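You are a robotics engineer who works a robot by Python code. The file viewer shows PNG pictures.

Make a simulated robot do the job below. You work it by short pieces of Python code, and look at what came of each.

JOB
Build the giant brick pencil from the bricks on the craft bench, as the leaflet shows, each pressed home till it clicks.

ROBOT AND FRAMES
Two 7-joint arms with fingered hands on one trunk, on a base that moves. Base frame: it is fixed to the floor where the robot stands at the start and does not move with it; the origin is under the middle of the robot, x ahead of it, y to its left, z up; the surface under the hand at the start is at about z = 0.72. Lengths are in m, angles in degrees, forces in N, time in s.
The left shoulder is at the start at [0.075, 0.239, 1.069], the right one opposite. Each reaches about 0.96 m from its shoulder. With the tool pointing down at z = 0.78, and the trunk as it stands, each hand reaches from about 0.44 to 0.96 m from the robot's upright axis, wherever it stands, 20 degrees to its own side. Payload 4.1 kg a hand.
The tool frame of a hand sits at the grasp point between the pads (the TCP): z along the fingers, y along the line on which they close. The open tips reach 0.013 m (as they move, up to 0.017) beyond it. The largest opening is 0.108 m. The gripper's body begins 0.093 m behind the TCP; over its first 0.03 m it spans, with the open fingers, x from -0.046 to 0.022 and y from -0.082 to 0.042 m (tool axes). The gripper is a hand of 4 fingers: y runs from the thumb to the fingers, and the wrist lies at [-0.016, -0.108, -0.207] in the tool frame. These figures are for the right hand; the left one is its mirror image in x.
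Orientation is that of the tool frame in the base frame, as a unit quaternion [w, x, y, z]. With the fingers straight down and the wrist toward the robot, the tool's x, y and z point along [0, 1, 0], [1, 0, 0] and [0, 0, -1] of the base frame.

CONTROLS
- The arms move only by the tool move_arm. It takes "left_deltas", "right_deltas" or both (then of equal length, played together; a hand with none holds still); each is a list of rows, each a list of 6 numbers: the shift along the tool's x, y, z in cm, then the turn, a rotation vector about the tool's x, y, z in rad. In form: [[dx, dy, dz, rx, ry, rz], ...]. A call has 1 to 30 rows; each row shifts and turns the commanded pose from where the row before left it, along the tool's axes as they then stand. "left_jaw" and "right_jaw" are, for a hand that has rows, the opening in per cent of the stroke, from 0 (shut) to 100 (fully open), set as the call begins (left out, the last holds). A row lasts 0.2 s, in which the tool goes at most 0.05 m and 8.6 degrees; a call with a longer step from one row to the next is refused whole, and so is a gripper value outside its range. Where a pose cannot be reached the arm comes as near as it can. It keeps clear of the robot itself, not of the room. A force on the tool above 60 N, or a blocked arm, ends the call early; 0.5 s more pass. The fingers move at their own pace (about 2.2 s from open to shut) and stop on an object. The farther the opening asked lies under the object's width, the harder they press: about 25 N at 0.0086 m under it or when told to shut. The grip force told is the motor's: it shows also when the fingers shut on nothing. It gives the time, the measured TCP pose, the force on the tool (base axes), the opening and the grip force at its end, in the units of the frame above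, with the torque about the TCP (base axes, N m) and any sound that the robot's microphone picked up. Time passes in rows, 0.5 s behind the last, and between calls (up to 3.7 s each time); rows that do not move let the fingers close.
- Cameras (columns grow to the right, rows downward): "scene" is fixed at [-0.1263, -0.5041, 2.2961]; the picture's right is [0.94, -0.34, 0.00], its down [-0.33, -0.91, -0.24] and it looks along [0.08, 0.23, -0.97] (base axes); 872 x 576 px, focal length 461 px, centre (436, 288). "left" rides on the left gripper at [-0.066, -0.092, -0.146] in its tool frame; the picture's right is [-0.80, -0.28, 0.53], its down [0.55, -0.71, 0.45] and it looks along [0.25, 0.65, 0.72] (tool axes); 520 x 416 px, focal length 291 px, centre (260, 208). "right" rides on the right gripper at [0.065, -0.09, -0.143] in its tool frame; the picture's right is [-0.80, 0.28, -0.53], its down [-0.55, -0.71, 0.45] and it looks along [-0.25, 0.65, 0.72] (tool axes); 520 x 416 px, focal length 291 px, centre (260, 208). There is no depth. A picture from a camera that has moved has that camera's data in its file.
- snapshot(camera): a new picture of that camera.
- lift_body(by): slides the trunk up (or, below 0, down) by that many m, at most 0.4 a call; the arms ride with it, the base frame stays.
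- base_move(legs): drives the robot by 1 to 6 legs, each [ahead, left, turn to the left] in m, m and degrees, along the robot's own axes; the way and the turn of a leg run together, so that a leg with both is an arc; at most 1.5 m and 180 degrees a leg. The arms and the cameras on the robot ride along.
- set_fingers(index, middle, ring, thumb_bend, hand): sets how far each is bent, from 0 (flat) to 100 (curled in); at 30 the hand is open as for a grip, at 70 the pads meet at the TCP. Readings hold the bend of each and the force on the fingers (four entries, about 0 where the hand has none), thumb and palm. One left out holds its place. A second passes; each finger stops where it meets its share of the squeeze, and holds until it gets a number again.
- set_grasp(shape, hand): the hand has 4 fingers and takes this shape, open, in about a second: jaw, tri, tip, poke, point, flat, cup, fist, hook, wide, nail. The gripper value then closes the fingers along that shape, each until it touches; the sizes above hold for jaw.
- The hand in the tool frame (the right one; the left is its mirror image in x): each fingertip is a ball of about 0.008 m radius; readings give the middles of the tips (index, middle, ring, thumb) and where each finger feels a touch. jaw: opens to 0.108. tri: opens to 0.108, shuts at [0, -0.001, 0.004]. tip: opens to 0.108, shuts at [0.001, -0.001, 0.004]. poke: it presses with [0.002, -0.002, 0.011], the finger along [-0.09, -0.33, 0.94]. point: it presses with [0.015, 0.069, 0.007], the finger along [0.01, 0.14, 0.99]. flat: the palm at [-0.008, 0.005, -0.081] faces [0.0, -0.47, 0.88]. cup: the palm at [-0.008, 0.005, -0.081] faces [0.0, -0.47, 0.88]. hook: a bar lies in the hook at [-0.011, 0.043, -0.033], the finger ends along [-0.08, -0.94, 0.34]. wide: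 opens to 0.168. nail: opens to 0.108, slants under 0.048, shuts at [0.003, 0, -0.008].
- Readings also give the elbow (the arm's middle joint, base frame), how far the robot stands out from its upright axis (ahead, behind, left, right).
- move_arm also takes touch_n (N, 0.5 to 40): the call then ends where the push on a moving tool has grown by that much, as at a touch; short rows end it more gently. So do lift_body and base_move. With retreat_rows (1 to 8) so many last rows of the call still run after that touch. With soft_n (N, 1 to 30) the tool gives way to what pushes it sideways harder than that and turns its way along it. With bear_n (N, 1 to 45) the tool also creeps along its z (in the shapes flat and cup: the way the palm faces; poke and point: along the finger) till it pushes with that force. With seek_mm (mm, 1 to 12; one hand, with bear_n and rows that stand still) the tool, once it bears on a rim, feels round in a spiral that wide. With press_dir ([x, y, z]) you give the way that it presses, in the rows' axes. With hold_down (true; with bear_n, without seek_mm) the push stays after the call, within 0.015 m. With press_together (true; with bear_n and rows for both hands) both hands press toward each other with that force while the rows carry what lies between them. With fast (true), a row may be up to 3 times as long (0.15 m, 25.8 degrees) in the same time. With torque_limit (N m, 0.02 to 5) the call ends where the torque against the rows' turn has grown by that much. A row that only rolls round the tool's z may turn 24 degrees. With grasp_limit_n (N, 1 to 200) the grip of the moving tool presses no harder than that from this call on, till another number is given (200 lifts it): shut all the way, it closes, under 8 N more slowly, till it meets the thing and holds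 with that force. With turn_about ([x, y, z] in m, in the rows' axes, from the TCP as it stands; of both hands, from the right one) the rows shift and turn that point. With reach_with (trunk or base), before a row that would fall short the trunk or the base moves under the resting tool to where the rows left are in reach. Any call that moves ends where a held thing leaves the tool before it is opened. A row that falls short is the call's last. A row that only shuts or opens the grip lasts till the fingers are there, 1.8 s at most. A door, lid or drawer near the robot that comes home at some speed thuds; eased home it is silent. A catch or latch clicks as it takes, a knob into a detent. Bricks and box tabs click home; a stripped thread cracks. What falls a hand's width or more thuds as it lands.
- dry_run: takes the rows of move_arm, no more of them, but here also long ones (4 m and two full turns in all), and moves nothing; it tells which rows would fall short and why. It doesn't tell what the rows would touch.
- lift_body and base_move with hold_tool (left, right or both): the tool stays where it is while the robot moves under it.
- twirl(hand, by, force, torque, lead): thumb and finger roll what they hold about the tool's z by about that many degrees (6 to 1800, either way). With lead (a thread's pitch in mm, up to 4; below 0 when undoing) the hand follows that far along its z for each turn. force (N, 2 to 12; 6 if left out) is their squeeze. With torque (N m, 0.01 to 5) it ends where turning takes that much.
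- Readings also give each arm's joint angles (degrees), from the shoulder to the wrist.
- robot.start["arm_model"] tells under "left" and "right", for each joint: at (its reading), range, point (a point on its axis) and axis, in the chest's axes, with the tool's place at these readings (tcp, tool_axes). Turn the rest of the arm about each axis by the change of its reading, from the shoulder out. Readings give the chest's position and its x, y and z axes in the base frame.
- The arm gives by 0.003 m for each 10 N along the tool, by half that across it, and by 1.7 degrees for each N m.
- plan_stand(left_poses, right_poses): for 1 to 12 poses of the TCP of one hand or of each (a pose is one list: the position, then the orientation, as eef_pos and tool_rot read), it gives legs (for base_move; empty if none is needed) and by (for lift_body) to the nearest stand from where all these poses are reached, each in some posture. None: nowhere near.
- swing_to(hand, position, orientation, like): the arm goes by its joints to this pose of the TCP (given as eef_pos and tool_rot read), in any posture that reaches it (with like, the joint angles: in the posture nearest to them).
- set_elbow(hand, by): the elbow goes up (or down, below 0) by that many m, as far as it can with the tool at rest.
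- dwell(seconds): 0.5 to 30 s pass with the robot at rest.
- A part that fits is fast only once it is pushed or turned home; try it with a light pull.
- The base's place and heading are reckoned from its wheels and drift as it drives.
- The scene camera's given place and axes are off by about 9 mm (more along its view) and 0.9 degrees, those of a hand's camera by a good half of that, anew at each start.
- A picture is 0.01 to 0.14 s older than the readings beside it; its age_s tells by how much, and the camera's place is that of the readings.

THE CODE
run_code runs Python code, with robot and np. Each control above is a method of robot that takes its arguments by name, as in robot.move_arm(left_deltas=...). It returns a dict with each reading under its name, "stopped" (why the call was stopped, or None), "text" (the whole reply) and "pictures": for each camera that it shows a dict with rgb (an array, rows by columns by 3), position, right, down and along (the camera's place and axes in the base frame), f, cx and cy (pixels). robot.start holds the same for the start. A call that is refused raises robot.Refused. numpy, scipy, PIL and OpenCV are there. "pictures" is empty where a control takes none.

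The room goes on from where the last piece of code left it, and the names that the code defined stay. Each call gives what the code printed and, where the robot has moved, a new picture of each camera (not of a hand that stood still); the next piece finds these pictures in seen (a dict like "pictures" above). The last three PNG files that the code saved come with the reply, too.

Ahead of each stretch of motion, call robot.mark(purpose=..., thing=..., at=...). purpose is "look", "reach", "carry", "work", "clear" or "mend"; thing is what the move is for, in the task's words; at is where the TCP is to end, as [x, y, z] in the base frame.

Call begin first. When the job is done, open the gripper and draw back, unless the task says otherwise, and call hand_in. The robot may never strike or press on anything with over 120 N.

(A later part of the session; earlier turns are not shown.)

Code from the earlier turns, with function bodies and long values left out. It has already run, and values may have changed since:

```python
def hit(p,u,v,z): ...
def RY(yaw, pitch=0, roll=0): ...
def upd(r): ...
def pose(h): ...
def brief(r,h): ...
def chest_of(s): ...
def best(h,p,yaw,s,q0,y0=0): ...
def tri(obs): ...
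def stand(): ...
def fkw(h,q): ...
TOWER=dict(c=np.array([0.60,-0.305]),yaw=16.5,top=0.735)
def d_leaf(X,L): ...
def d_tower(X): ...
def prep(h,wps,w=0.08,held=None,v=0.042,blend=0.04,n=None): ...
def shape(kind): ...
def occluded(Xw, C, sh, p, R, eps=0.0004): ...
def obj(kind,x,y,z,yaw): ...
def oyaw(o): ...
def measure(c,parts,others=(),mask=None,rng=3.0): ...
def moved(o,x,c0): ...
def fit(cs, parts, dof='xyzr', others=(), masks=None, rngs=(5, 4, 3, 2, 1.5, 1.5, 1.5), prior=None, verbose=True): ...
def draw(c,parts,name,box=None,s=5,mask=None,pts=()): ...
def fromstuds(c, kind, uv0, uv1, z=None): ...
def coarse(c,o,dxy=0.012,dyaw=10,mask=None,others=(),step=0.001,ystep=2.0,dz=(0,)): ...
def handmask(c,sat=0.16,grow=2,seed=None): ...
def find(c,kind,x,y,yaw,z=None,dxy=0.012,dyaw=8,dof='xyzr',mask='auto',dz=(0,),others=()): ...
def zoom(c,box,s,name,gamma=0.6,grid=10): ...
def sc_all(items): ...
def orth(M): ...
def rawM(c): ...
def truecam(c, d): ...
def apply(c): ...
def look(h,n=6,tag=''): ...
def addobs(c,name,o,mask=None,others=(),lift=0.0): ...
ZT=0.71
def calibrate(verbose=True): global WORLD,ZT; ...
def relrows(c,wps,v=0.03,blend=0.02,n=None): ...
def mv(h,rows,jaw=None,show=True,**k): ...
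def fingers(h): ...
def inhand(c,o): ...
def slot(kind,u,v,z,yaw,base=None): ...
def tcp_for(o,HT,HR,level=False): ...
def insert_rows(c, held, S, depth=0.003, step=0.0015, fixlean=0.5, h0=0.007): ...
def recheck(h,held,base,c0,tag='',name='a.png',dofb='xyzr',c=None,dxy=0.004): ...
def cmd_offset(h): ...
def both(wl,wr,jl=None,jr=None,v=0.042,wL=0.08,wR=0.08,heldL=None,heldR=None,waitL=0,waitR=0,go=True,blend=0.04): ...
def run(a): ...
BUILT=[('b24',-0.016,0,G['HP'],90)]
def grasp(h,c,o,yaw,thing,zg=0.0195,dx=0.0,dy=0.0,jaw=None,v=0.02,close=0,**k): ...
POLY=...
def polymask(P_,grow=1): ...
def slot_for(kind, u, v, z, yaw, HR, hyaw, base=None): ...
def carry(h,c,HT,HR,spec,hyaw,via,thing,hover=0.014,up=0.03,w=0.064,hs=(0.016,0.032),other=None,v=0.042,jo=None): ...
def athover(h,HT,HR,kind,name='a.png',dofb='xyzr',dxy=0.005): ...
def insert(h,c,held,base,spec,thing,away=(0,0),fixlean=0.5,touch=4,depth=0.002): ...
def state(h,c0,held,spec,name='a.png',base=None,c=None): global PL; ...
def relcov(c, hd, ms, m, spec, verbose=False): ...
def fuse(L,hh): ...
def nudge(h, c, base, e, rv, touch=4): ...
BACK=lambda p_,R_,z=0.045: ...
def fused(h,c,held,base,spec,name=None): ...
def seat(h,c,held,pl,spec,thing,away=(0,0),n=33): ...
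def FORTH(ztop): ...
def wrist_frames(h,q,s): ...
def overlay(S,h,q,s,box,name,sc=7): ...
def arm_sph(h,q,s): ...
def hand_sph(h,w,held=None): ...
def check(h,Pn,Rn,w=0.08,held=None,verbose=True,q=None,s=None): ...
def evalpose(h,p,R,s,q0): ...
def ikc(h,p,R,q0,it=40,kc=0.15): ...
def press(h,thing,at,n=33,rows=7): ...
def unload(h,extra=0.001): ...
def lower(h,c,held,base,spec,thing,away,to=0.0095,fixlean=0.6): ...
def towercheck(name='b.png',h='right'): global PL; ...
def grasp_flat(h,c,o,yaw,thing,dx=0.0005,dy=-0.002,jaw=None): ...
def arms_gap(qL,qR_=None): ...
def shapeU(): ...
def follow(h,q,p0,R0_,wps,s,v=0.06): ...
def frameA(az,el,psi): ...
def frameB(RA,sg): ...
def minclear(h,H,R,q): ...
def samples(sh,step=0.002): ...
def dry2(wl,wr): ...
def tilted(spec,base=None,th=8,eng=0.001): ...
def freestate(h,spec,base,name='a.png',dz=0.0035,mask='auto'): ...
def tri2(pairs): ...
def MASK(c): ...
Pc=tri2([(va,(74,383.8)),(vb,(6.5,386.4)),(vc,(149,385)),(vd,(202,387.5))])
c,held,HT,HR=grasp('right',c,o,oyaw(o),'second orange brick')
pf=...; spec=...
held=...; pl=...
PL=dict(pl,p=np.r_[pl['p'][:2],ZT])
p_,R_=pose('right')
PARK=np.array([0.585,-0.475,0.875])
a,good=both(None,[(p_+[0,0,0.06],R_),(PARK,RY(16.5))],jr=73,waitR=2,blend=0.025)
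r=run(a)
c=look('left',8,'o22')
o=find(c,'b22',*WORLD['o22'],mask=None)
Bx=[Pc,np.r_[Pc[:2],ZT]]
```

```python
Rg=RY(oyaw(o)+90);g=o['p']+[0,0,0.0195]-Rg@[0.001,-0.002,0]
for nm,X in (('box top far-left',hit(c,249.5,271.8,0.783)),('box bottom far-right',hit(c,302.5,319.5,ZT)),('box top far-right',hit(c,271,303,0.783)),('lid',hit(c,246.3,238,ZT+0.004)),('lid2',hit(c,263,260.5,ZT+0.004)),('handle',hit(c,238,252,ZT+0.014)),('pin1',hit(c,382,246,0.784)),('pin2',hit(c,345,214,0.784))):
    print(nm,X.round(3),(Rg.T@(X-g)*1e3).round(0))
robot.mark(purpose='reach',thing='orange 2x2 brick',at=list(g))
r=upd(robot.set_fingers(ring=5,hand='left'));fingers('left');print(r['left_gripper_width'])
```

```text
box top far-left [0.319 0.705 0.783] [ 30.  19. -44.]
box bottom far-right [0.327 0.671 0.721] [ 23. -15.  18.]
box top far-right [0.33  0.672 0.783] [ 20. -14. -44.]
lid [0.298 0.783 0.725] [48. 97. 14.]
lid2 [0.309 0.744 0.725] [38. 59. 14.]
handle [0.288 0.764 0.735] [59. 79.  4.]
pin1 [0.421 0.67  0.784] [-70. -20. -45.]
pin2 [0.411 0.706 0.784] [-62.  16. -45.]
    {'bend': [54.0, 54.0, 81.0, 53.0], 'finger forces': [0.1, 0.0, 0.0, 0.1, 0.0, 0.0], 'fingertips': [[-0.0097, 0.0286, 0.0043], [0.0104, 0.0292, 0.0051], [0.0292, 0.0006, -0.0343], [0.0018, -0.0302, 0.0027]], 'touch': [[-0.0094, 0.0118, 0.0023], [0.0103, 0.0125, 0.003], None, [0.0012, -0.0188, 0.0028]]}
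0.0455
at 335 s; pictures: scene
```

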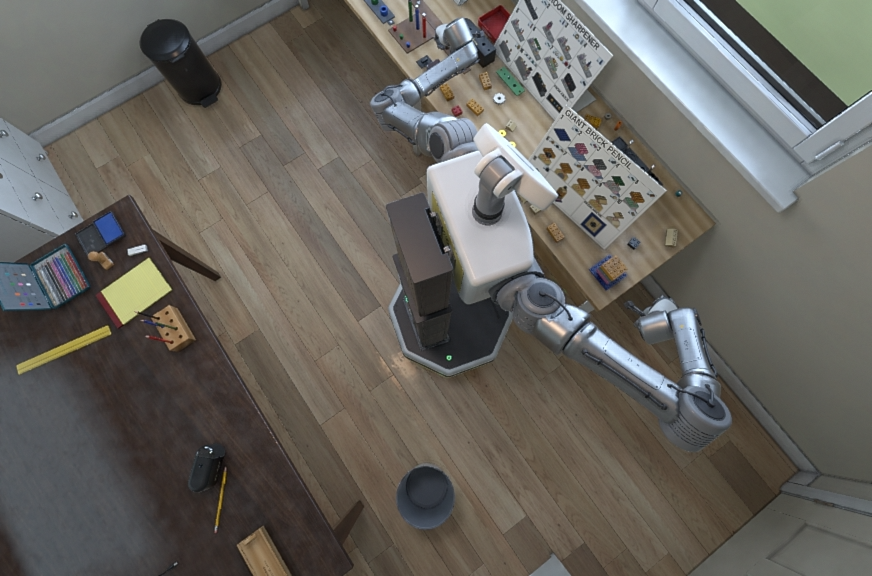

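```python
c=look('left',2,'o22')
r=mv('left',relrows(c,[(g+[0,0,0.066],Rg)],n=4));fingers('left')
c=look('left',8,'o22');o=find(c,'b22',*o['p'][:2],oyaw(o),mask=None,dxy=0.004,dyaw=2);inhand(c,o);zoom(c,(100,100,420,416),3,'a.png',grid=0,gamma=0.8)
```

```text
left t 336.6 p [0.3506 0.6877 0.8045] yaw 91.9 tilt [ 0.  -0.1] F [-0.1, 0.0, 0.5] M [0.0, -0.01, 0.0] w 0.0458 g 0.1 stop None ["left joints allow a turn about the tool's z of: [70.0, -100.0]"]
   q [-20.4, 49.5, 22.3, 89.1, 17.4, -76.5, 76.1] elbow [0.0524, 0.3857, 1.0084] chest [0.076, -0.1467, 1.2366]
    {'bend': [54.0, 54.0, 46.0, 53.0], 'finger forces': [0.0, 0.0, 0.0, 0.0, 0.0, 0.0], 'fingertips': [[-0.0097, 0.0286, 0.0043], [0.0104, 0.0292, 0.0051], [0.0289, 0.0441, -0.0119], [0.0018, -0.0302, 0.0027]], 'touch': [[-0.0094, 0.0118, 0.0023], [0.0103, 0.0125, 0.003], None, [0.0012, -0.0188, 0.0028]]}
b22 [0.3481 0.6859 0.7209] yaw 1.98 lean [0. 0.] inl 205/209 rms 0.25 sd [0.22 0.26 0.63 0.28]
  in hand [ 0.7 -2.7 84.9] z axis [-0.12  0.13] x axis angle 179.83
at 337 s; pictures: scene, left, a.png
```

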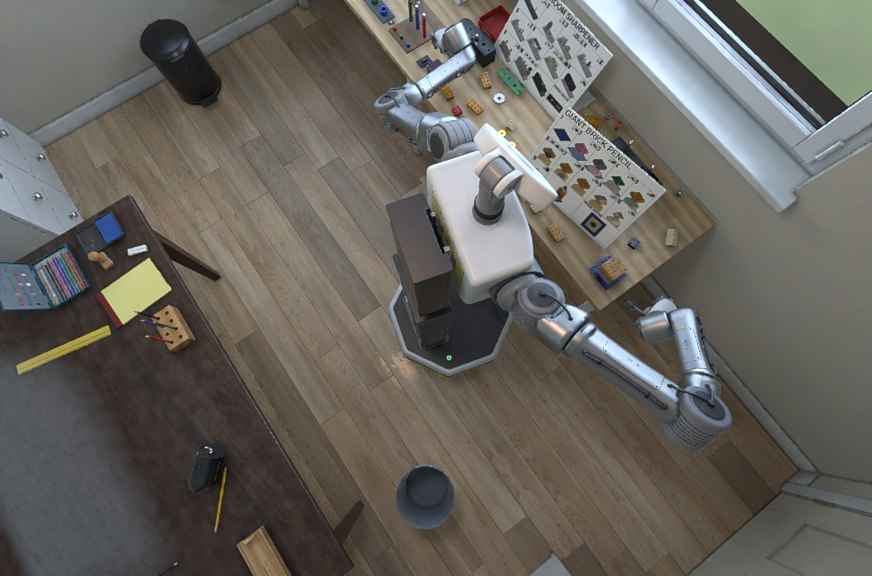

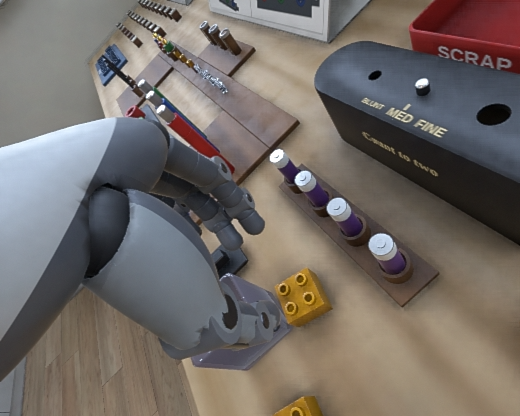

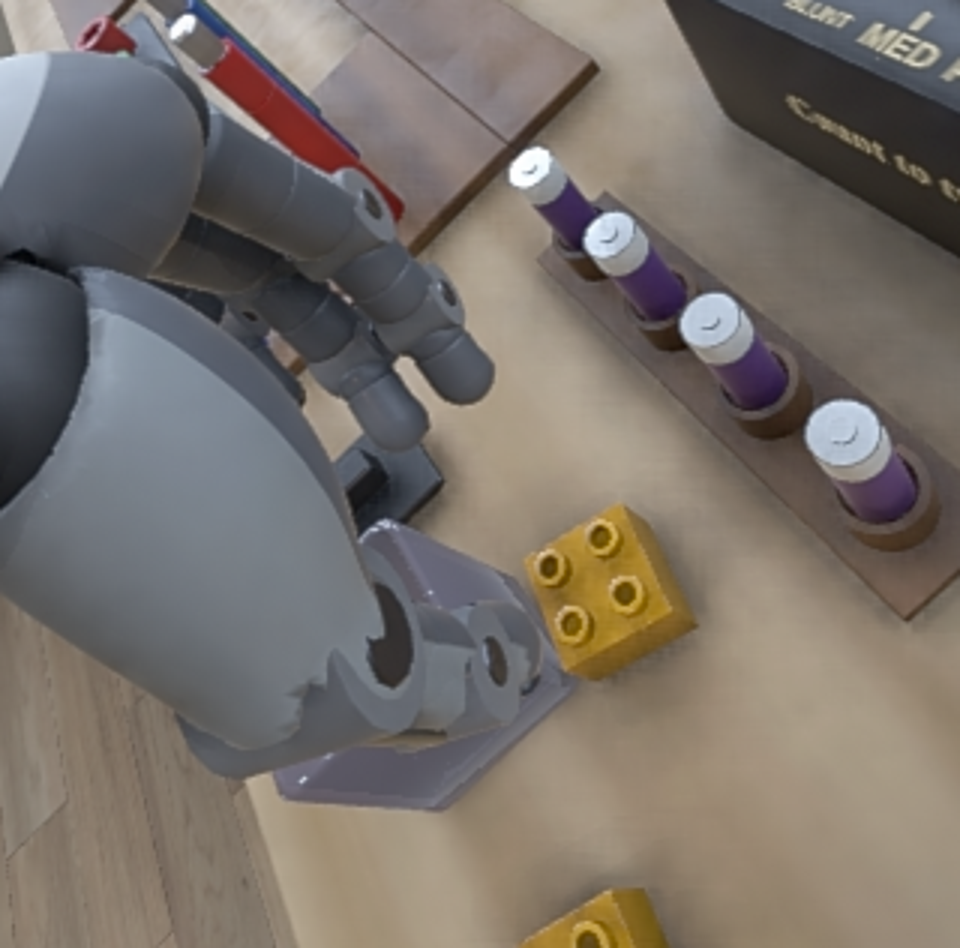

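```python
Rg=RY(oyaw(o)+90);g=o['p']+[0,0,0.0195]-Rg@[0.001,-0.002,0]
r=mv('left',relrows(c,[(g,Rg)],n=13),touch_n=2.5);fingers('left')
if not r['stopped']:
    r=upd(robot.set_fingers(index=72,middle=72,thumb_bend=72,hand='left'));brief(r,'left');fingers('left')
    c=look('left',8,'o22 held');m=MASK(c);q=fit(c,coarse(c,o,0.004,4,m,step=0.0005,ystep=1),'xyzrt',masks=m,rngs=(2,2,1.5,1.5,1.5));HT,HR=inhand(c,q);draw(c,[q],'a.png',box=(150,170,350,370),mask=m,s=5)
```

```text
left t 339.9 p [0.3497 0.6862 0.7404] yaw 92.3 tilt [-0.2 -0. ] F [-0.7, 0.6, -0.1] M [0.0, -0.01, -0.02] w 0.0458 g 0.1 stop None ["left joints allow a turn about the tool's z of: [60.0, -90.0]"]
   q [-17.4, 46.2, 17.4, 80.6, 13.1, -69.0, 78.3] elbow [0.0687, 0.3715, 0.9839] chest [0.0768, -0.1481, 1.2373]
    {'bend': [54.0, 54.0, 5.0, 49.0], 'finger forces': [0.0, 0.0, 0.1, 0.0, 0.0, 0.0], 'fingertips': [[-0.0097, 0.0286, 0.0043], [0.0104, 0.0292, 0.0051], [0.0339, 0.0998, -0.0198], [0.0018, -0.0302, 0.0027]], 'touch': [[-0.0094, 0.0118, 0.0023], [0.0103, 0.0125, 0.003], None, [0.0012, -0.0188, 0.0028]]}
left t 341.1 p [0.3492 0.6858 0.742 ] yaw 92.4 tilt [-0.2 -0.1] F [-1.1, -1.7, 4.1] M [0.03, -0.01, 0.01] w 0.0293 g 17.0 stop None []
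   q [-17.5, 46.2, 17.5, 80.9, 13.0, -69.1, 78.4] elbow [0.0641, 0.3729, 0.987] chest [0.0776, -0.1486, 1.2374]
    {'bend': [55.0, 56.0, 5.0, 69.0], 'finger forces': [6.9, 8.7, 0.0, 0.1, 17.2, 0.0], 'fingertips': [[-0.0121, 0.0251, 0.0069], [0.0087, 0.0245, 0.0071], [0.0339, 0.0998, -0.0198], [0.0011, -0.0173, 0.0053]], 'touch': [[-0.0121, 0.0201, 0.0067], [0.0092, 0.0198, 0.0063], None, [0.0012, -0.0118, 0.006]]}
b22 [0.3497 0.689  0.7196] yaw 1.96 lean [ 0.59 -0.36] inl 106/122 rms 0.21 sd [0.3  0.42 0.68 0.54 0.4  0.3 ]
  in hand [ 0.2  3.8 23.2] z axis [-0.72 -0.16] x axis angle -179.59
at 341 s; pictures: scene, left, a.png
```

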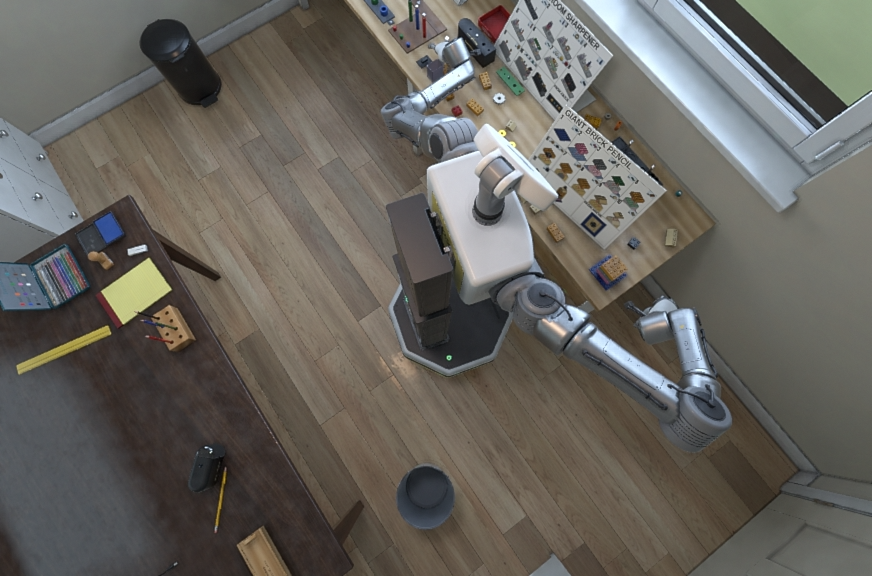

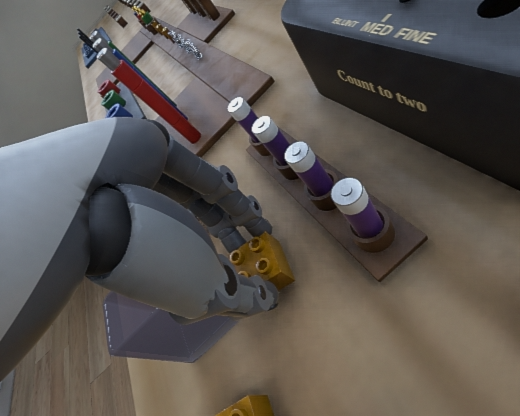

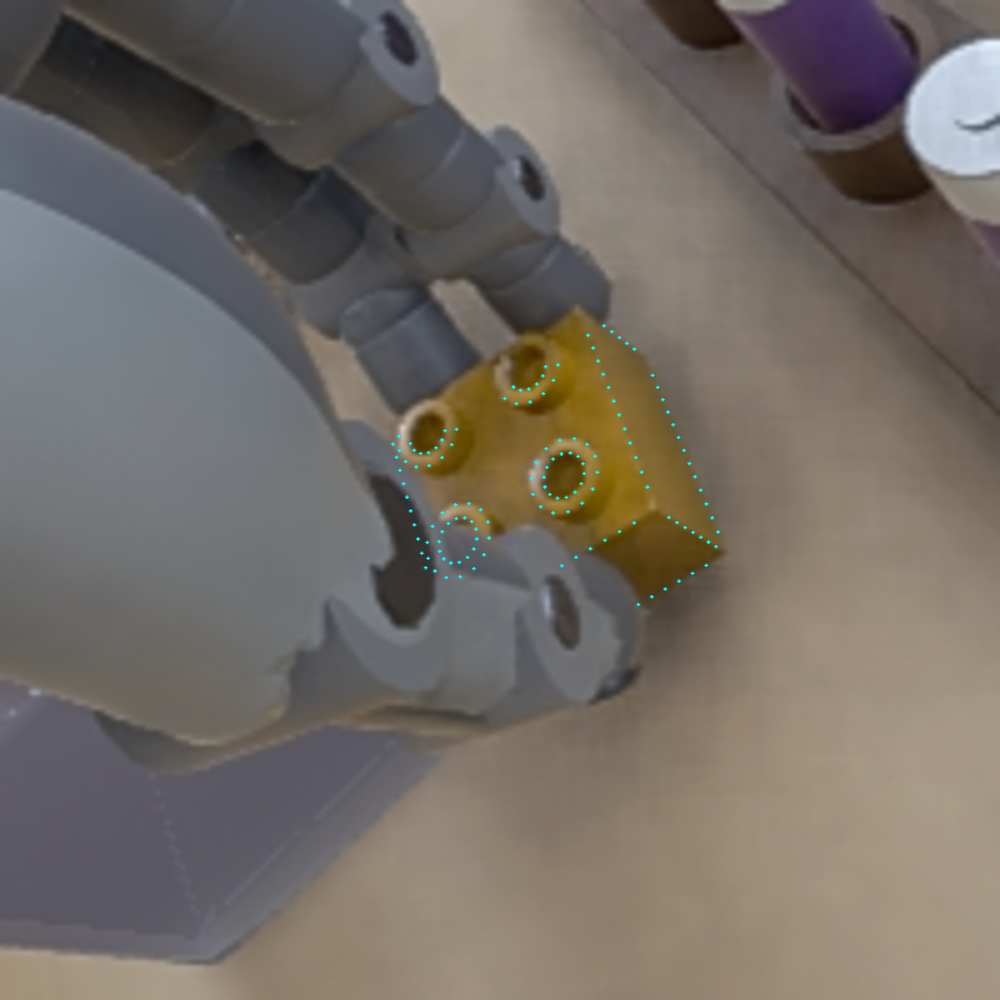

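```python
robot.mark(purpose='carry',thing='orange 2x2 brick',at=list(c['pc']+[0.006,-0.004,0.085]))
r=mv('left',relrows(c,[(c['pc']+[0.003,-0.001,0.012],c['Rc']),(c['pc']+[0.006,-0.004,0.085],c['Rc'])],v=0.022,blend=0.005));fingers('left')
c=look('left',8,'o22 lifted');m=MASK(c);hd=dict(kind='b22',p=c['pc']+c['Rc']@HT,R=c['Rc']@HR);q=fit(c,coarse(c,hd,0.005,4,m,step=0.0005,ystep=1,dz=(-0.002,0,0.002)),'xyzrt',masks=m,rngs=(2,2,1.5,1.5,1.5));HT,HR=inhand(c,q);draw(c,[q],'a.png',box=(150,170,350,370),mask=m,s=5,pts=[(Pc,0.002)])
```

```text
left t 342.8 p [0.3571 0.6833 0.826 ] yaw 92.4 tilt [0.1 0. ] F [0.1, 0.9, 0.9] M [0.0, -0.02, -0.01] w 0.0289 g 16.1 stop None ["left joints allow a turn about the tool's z of: [140.0, -100.0]"]
   q [-20.1, 50.7, 23.0, 91.3, 18.5, -80.1, 76.4] elbow [0.0584, 0.3931, 1.0158] chest [0.0769, -0.1477, 1.2377]
    {'bend': [54.0, 55.0, 5.0, 70.0], 'finger forces': [7.6, 8.9, 0.0, 0.0, 16.3, 0.1], 'fingertips': [[-0.0121, 0.0251, 0.0069], [0.0092, 0.0271, 0.008], [0.0339, 0.0998, -0.0198], [0.0011, -0.0173, 0.0053]], 'touch': [[-0.0119, 0.0201, 0.0074], [0.0089, 0.0211, 0.007], None, [0.0, -0.0111, 0.0059]]}
b22 [0.3556 0.6878 0.8017] yaw 1.95 lean [0.36 1.13] inl 102/122 rms 0.23 sd [0.31 0.42 0.69 0.54 0.42 0.31]
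  in hand [ 0.1  4.5 23.8] z axis [-0.27  0.81] x axis angle -179.60
at 343 s; pictures: scene, left, a.png
```

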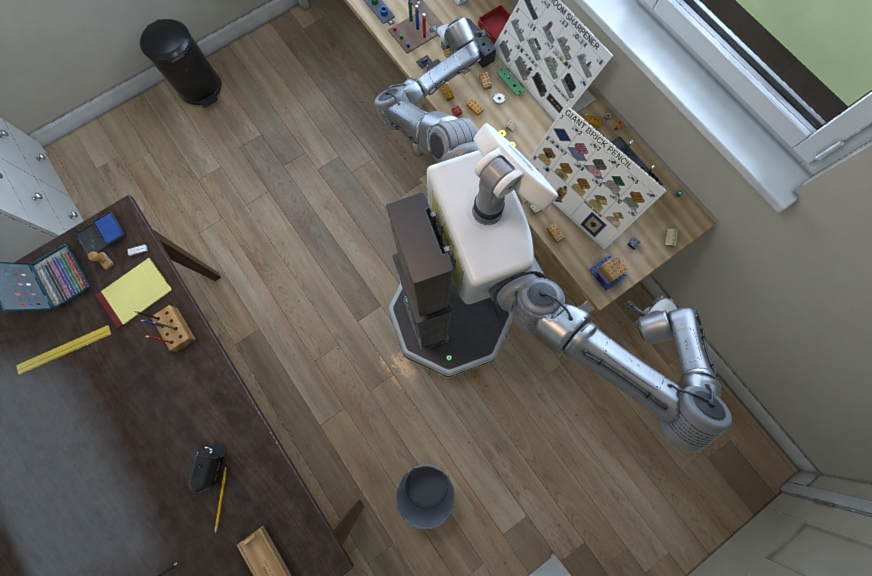

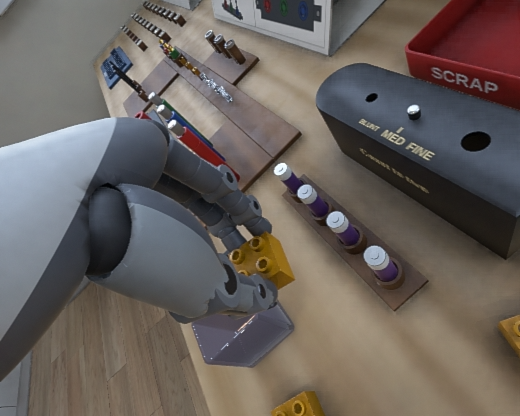

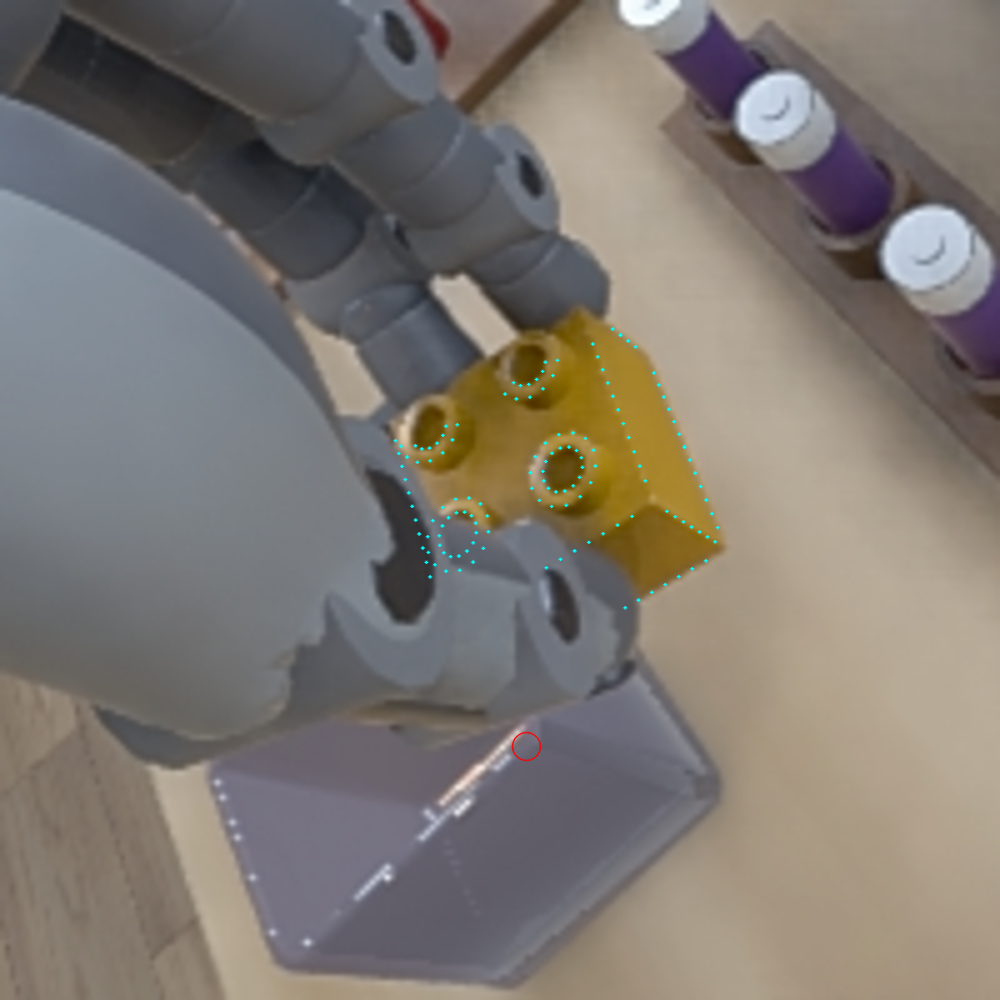

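```python
hand_sph0=hand_sph
def hand_sph(h,w,held=None):
    S=hand_sph0(h,w,held)
    if RING and h=='left':S=np.vstack([S,[(0.034,0.1,-0.02,0.01),(0.032,0.075,-0.04,0.011),(0.03,0.05,-0.06,0.012)]])
    return S
RING=True
w1=[(np.array([0.365,0.66,0.875]),RY(80)),(np.array([0.39,0.50,0.885]),RY(0)),(np.array([0.42,0.36,0.90]),RY(-68))]
a,good=both(w1,None,wL=0.03,heldL=(0.016,0.016),v=0.046,blend=0.03);print(good)
cl=both
if good:
    robot.mark(purpose='carry',thing='orange 2x2 brick',at=list(slot('b22',-0.016,0.016,0.0704+0.023,0)['p']));r=run(a);fingers('left')
    c=look('left',2,'mid')
    spec,pf,a,good=carry('left',c,HT,HR,('b22',-0.016,0.016,0.0704,0),-75,FORTH(TOWER['top']),'orange 2x2 brick',hover=0.012,w=0.03,hs=(0.016,0.016),v=0.045);print(good,pf)
```

```text
left rows 23 margin (25, 15) q [-26.  65.  25. 119. 102. -79. -59.] {'hand-box': (0.041, 0, 25), 'hand-pins': (0.034, 0, 31), 'hand-pencils': (0.026, 0, 32)}
rows 23 dry: every row is in reach
True
left t 347.7 p [0.4195 0.3594 0.8992] yaw -67.9 tilt [ 0.  -0.1] F [0.3, 0.1, -0.5] M [-0.02, 0.0, -0.03] w 0.029 g 16.6 stop None ["left joints allow a turn about the tool's z of: [160.0, -140.0]"]
   q [-34.7, 78.5, 21.2, 119.2, 110.8, -62.9, -63.2] elbow [0.0586, 0.4632, 1.1881] chest [0.077, -0.148, 1.2376]
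    {'bend': [54.0, 55.0, 5.0, 70.0], 'finger forces': [7.6, 8.8, 0.1, 0.1, 16.3, 0.1], 'fingertips': [[-0.0121, 0.0251, 0.0069], [0.0092, 0.0271, 0.008], [0.0342, 0.0997, -0.02], [0.0011, -0.0173, 0.0053]], 'touch': [[-0.0119, 0.0199, 0.0075], [0.0089, 0.0209, 0.0066], None, [0.0004, -0.0109, 0.0063]]}
left rows 18 margin (4, 6) q [ 43.  18. -63. 107.  43. -66.   8.] {'hand-pencil': (0.047, 1, 32), 'hand-tower': (0.012, 17, 23)}
rows 18 dry: every row is in reach
True [ 0.57716024 -0.27351886  0.81507236]
at 348 s; pictures: scene, left
```

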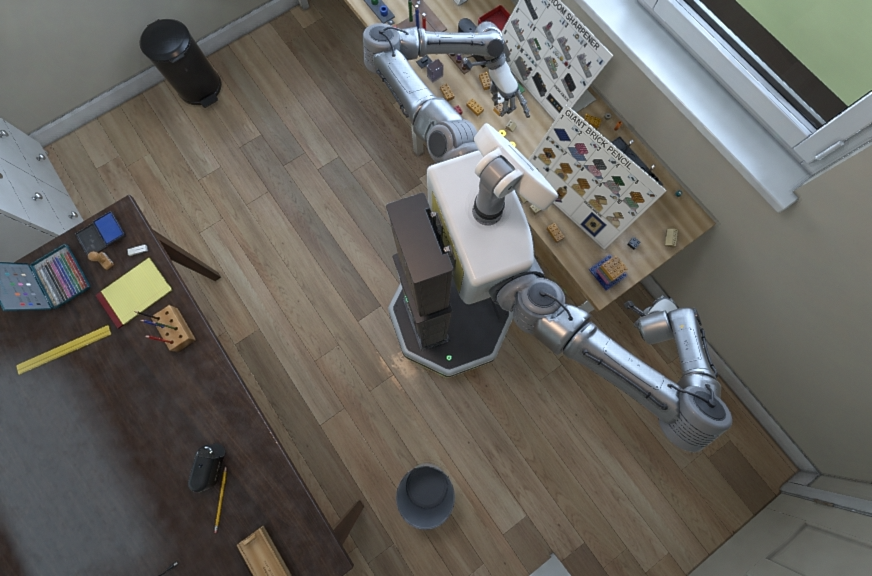

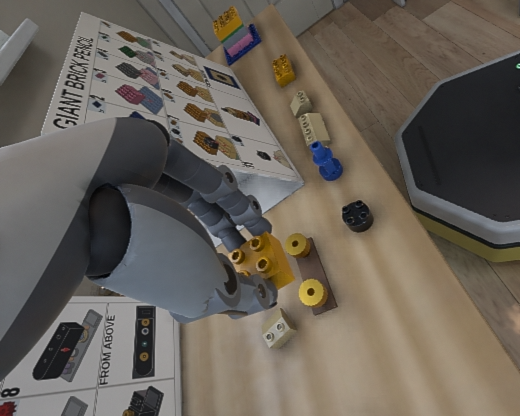

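```python
r=run(a);fingers('left')
POLY[('left',30)]=[(0,140),(125,116),(165,122),(175,138),(200,158),(230,165),(238,188),(250,193),(261,205),(262,217),(272,226),(271,235),(262,236),(232,252),(222,244),(210,234),(222,258),(236,279),(254,273),(265,277),(277,288),(278,304),(268,312),(245,317),(185,325),(168,312),(150,305),(85,285),(0,385)]
MASK0=MASK
def MASK(c): return polymask(POLY[('left',30)]) if (RING and c['hand']=='left') else MASK0(c)
P30=POLY[('left',30)]
c,held,pl=athover('left',HT,HR,'b22')
```

```text
left t 352.5 p [ 0.5731 -0.275   0.826 ] yaw -74.7 tilt [0. 0.] F [0.3, -0.1, -0.6] M [-0.01, -0.03, 0.03] w 0.0289 g 15.9 stop None ["left joints allow a turn about the tool's z of: [190.0, -70.0]"]
   q [38.7, 15.0, -59.0, 106.7, 40.0, -70.0, 4.1] elbow [0.4084, 0.1349, 0.955] chest [0.0795, -0.1499, 1.2376]
    {'bend': [54.0, 55.0, 5.0, 70.0], 'finger forces': [7.5, 8.8, 0.0, 0.0, 16.3, 0.0], 'fingertips': [[-0.0121, 0.0251, 0.0069], [0.0092, 0.0271, 0.008], [0.0342, 0.0997, -0.02], [-0.0004, -0.0156, 0.0054]], 'touch': [[-0.0112, 0.0201, 0.0075], [0.0088, 0.0206, 0.0073], None, [-0.0007, -0.0115, 0.0053]]}
b22 [ 0.5729 -0.2775  0.8022] yaw -165.42 lean [ 0.13 -1.5 ] inl 96/107 rms 0.21 sd [0.48 0.41 0.77 0.65 0.58 0.35]
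  in hand [ 0.1  3.5 23.2] z axis [-0.23  1.48] x axis angle -179.28
p66 [ 0.5968 -0.2878  0.7213] yaw 15.07 lean [0. 0.] inl 788/960 rms 0.29 sd [0.09 0.07 0.21 0.05]
  rel to base mm [-20.4  16.2  80.9] yaw -180.49 pc [ 0.5719 -0.2741  0.8253]
at 352 s; pictures: scene, left, a.png
```

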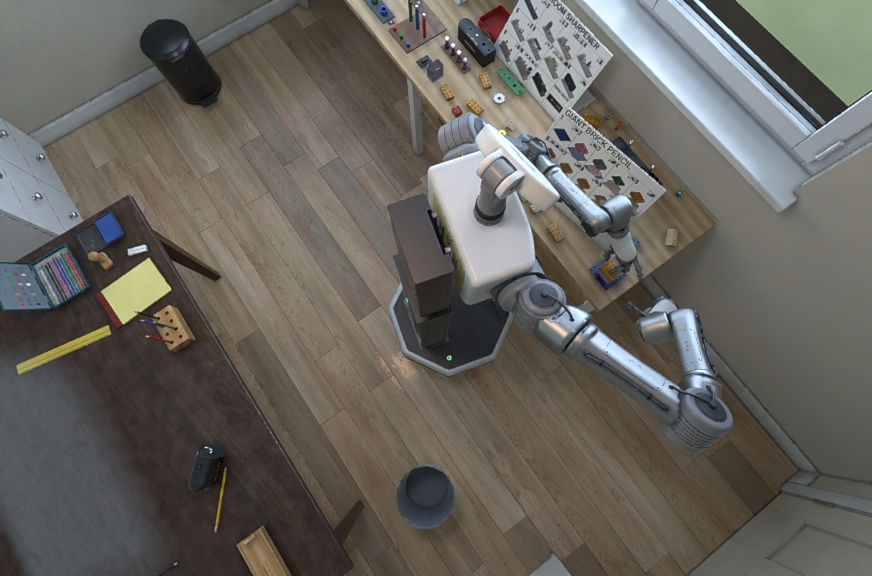

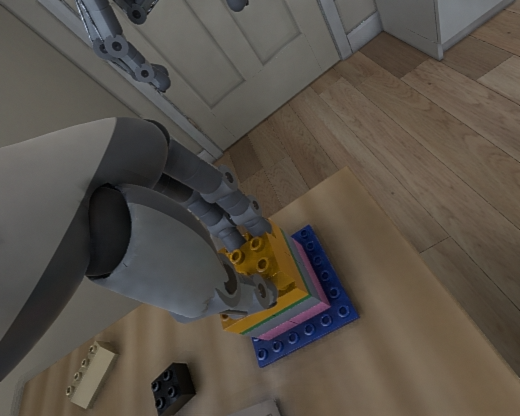

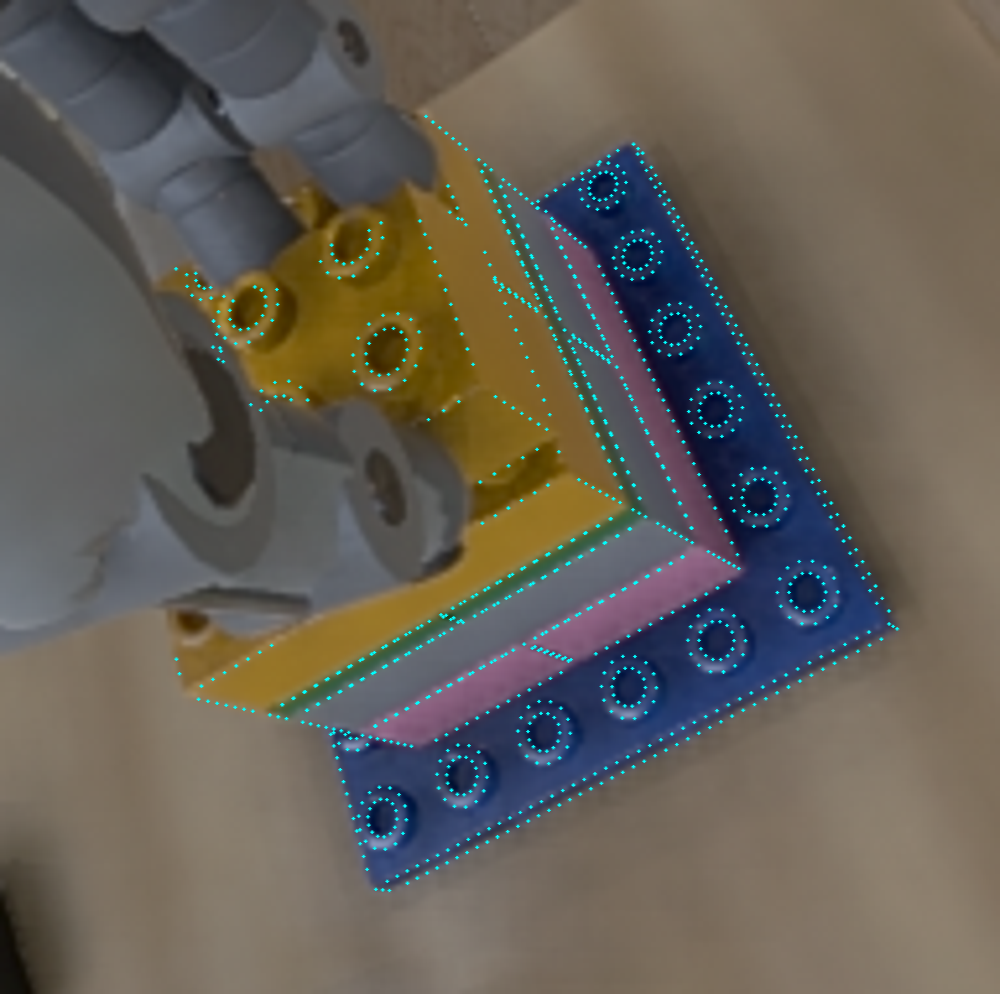

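```python
held,pl,e,rv=fused('left',c,held,pl,spec,name='b.png')
pf=insert('left',c,held,pl,spec,'orange 2x2 brick',touch=3)
c,held,pl,e,rv=state('left',c,held,spec,base=pl);held,pl,e,rv=fused('left',c,held,pl,spec,name='b.png');fingers('left')
```

```text
fused off slot mm [-4.8   0.73 11.49] deg [ 1.5  0.2 -0.5] [[-4.5, -0.3, 10.5], [-4.1, 0.5, 11.2]]
  correction mm [  4.8   0.5 -11.5] deg [-0.71 -0.3   0.52]
left t 354.9 p [ 0.5786 -0.2722  0.8155] yaw -74.3 tilt [-0.6  0.1] F [0.5, 0.1, 0.5] M [0.0, 0.03, 0.01] w 0.0289 g 16.6 stop stopped in row 9 (left hand): the force on the tool changed by as much as was asked; the commanded pose now lies on the row's line, as far along as the tool got ["left joints allow a turn about the tool's z of: [190.0, -70.0]", "stopped in row 9 (left hand): the force on the tool changed by as much as was asked; the commanded pose now lies on the row's line, as far along as the tool got"]
   q [38.1, 15.1, -59.0, 105.3, 39.7, -68.2, 3.3] elbow [0.4056, 0.1366, 0.9514] chest [0.0795, -0.1499, 1.2375]
b22 [ 0.5801 -0.2764  0.7934] yaw -165.17 lean [ 0.36 -0.19] inl 102/119 rms 0.18 sd [0.35 0.32 0.59 0.55 0.36 0.35]
  in hand [-0.2  3.6 22.9] z axis [0.34 0.94] x axis angle -178.97
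p66 [ 0.5992 -0.2871  0.7205] yaw 15.25 lean [0. 0.] inl 817/971 rms 0.29 sd [0.08 0.07 0.19 0.05]
  off slot mm [ 0.4 -0.6  2.4] deg [ 0.3  0.3 -0.4] pc [ 0.5792 -0.2726  0.8162]
  fused off slot mm [ 0.25 -0.28  2.94] deg [ 0.4  0.4 -0.4] [[0.5, -0.7, 2.4], [0.1, -0.9, 3.9]]
    {'bend': [54.0, 55.0, 5.0, 70.0], 'finger forces': [7.5, 8.8, 0.0, 0.0, 16.3, 0.1], 'fingertips': [[-0.0124, 0.0258, 0.0071], [0.0092, 0.0271, 0.008], [0.0342, 0.0997, -0.02], [-0.0004, -0.0156, 0.0054]], 'touch': [[-0.0119, 0.0197, 0.0073], [0.0088, 0.0214, 0.0069], None, [-0.0003, -0.0119, 0.0062]]}
at 355 s; pictures: scene, left, a.png, b.png
```

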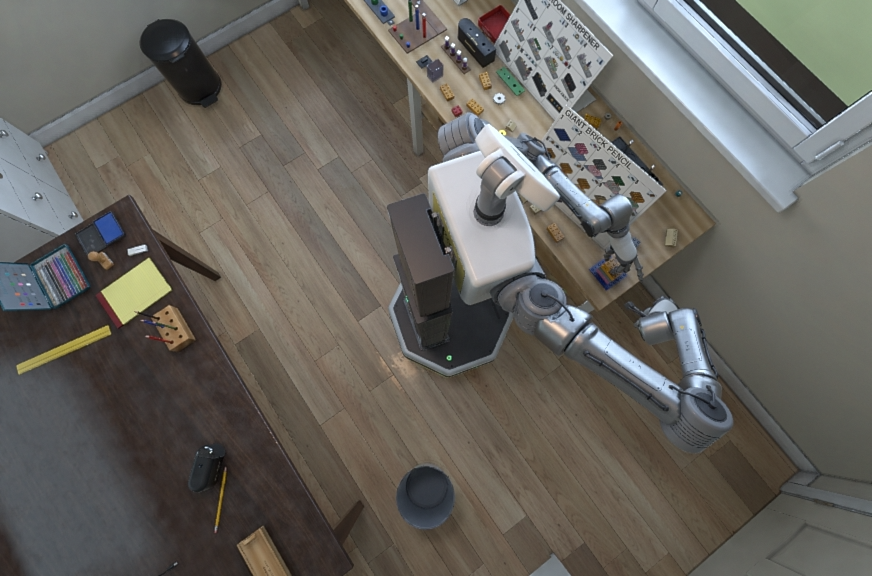

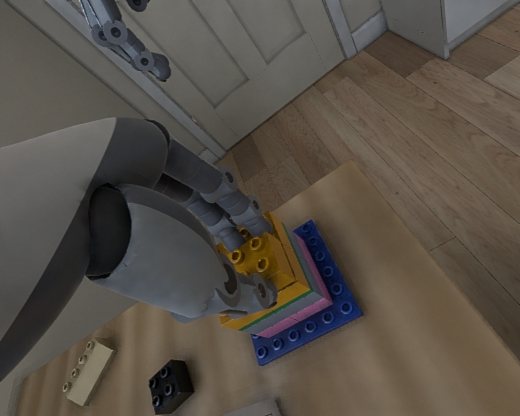

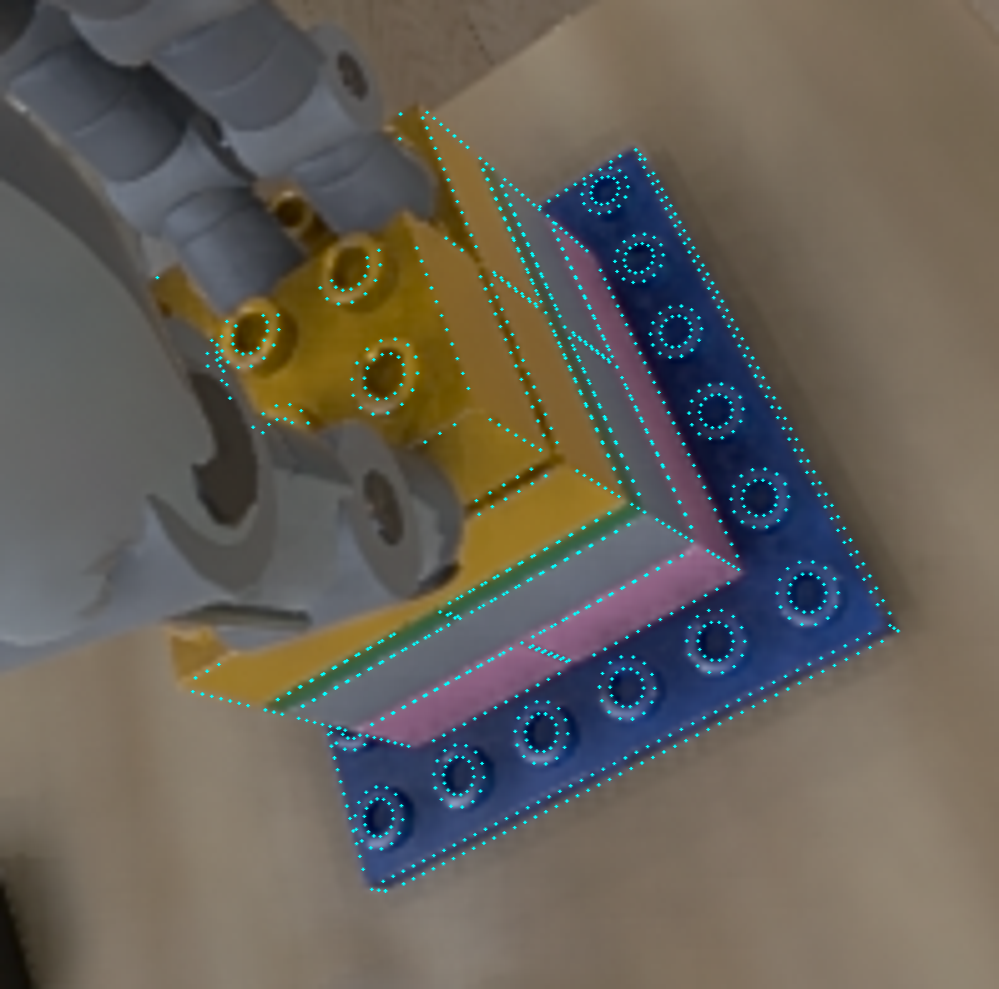

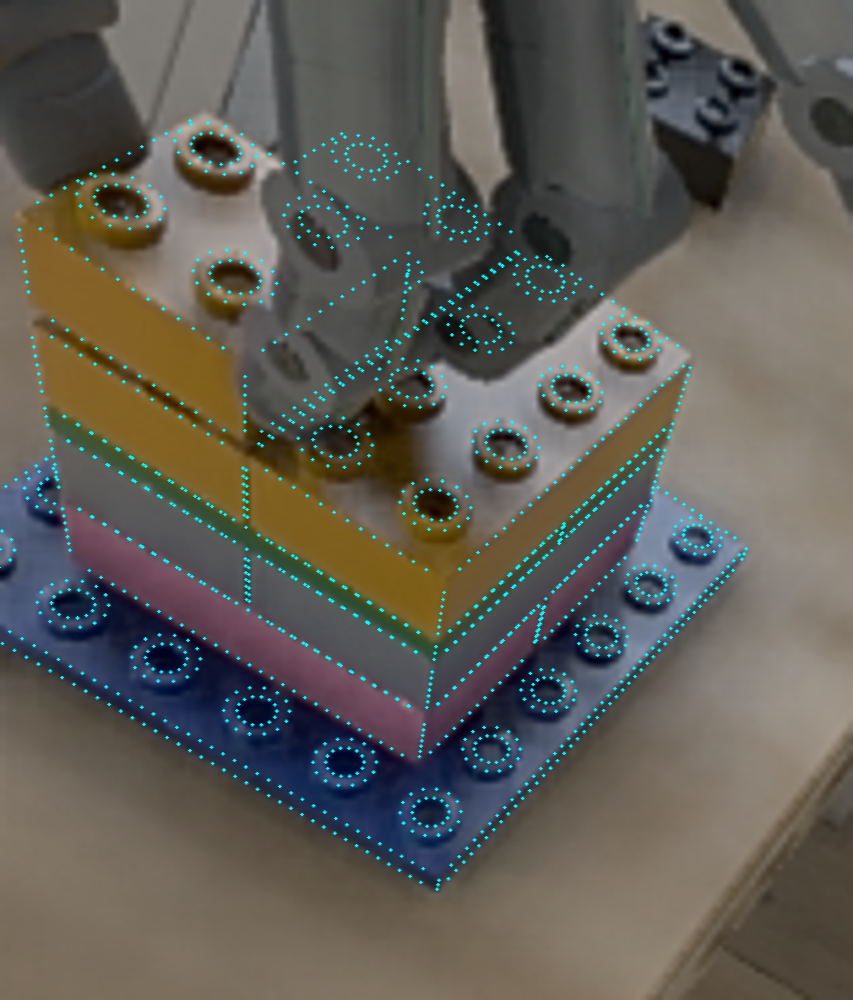

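```python
clk=press('left','orange 2x2 brick',pf,20,rows=6);print('click',clk)
c,held,pl,e,rv=state('left',c,held,spec,base=pl);held,pl,e,rv=fused('left',c,held,pl,spec,name='b.png')
```

```text
left t 356.2 p [ 0.5787 -0.273   0.8109] yaw -74.1 tilt [-0.9  0.1] F [-0.8, 4.6, 18.9] M [-0.04, -0.03, -0.01] w 0.0289 g 18.9 stop None ["left joints allow a turn about the tool's z of: [190.0, -70.0]", 'heard: click']
   q [37.7, 14.9, -59.2, 104.4, 39.3, -67.1, 2.8] elbow [0.4028, 0.1346, 0.9527] chest [0.0773, -0.1475, 1.2394]
    {'bend': [55.0, 56.0, 5.0, 70.0], 'finger forces': [6.7, 9.4, 0.0, 0.1, 20.8, 0.0], 'fingertips': [[-0.0122, 0.0259, 0.0073], [0.0094, 0.025, 0.0069], [0.0342, 0.0997, -0.02], [0.001, -0.017, 0.0048]], 'touch': [[-0.0113, 0.0207, 0.008], [0.0088, 0.0199, 0.0078], None, [0.001, -0.0122, 0.0061]]}
click True
b22 [ 0.5779 -0.2761  0.7913] yaw -165.16 lean [0.21 0.13] inl 85/101 rms 0.21 sd [0.49 0.44 0.78 0.66 0.58 0.34]
  in hand [-0.5  2.4 20.1] z axis [0.4  0.96] x axis angle -178.94
p66 [ 0.5975 -0.2873  0.7212] yaw 15.18 lean [0. 0.] inl 738/953 rms 0.29 sd [0.08 0.07 0.2  0.05]
  off slot mm [ 0.1 -0.1 -0.3] deg [-0.1  0.2 -0.3] pc [ 0.5775 -0.2733  0.8114]
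  fused off slot mm [ 0.2  -0.22 -0.24] deg [-0.4  0.1 -0.3] [[0.1, -0.1, -0.3], [0.9, 0.3, -0.8]]
at 356 s; pictures: scene, left, a.png, b.png
```

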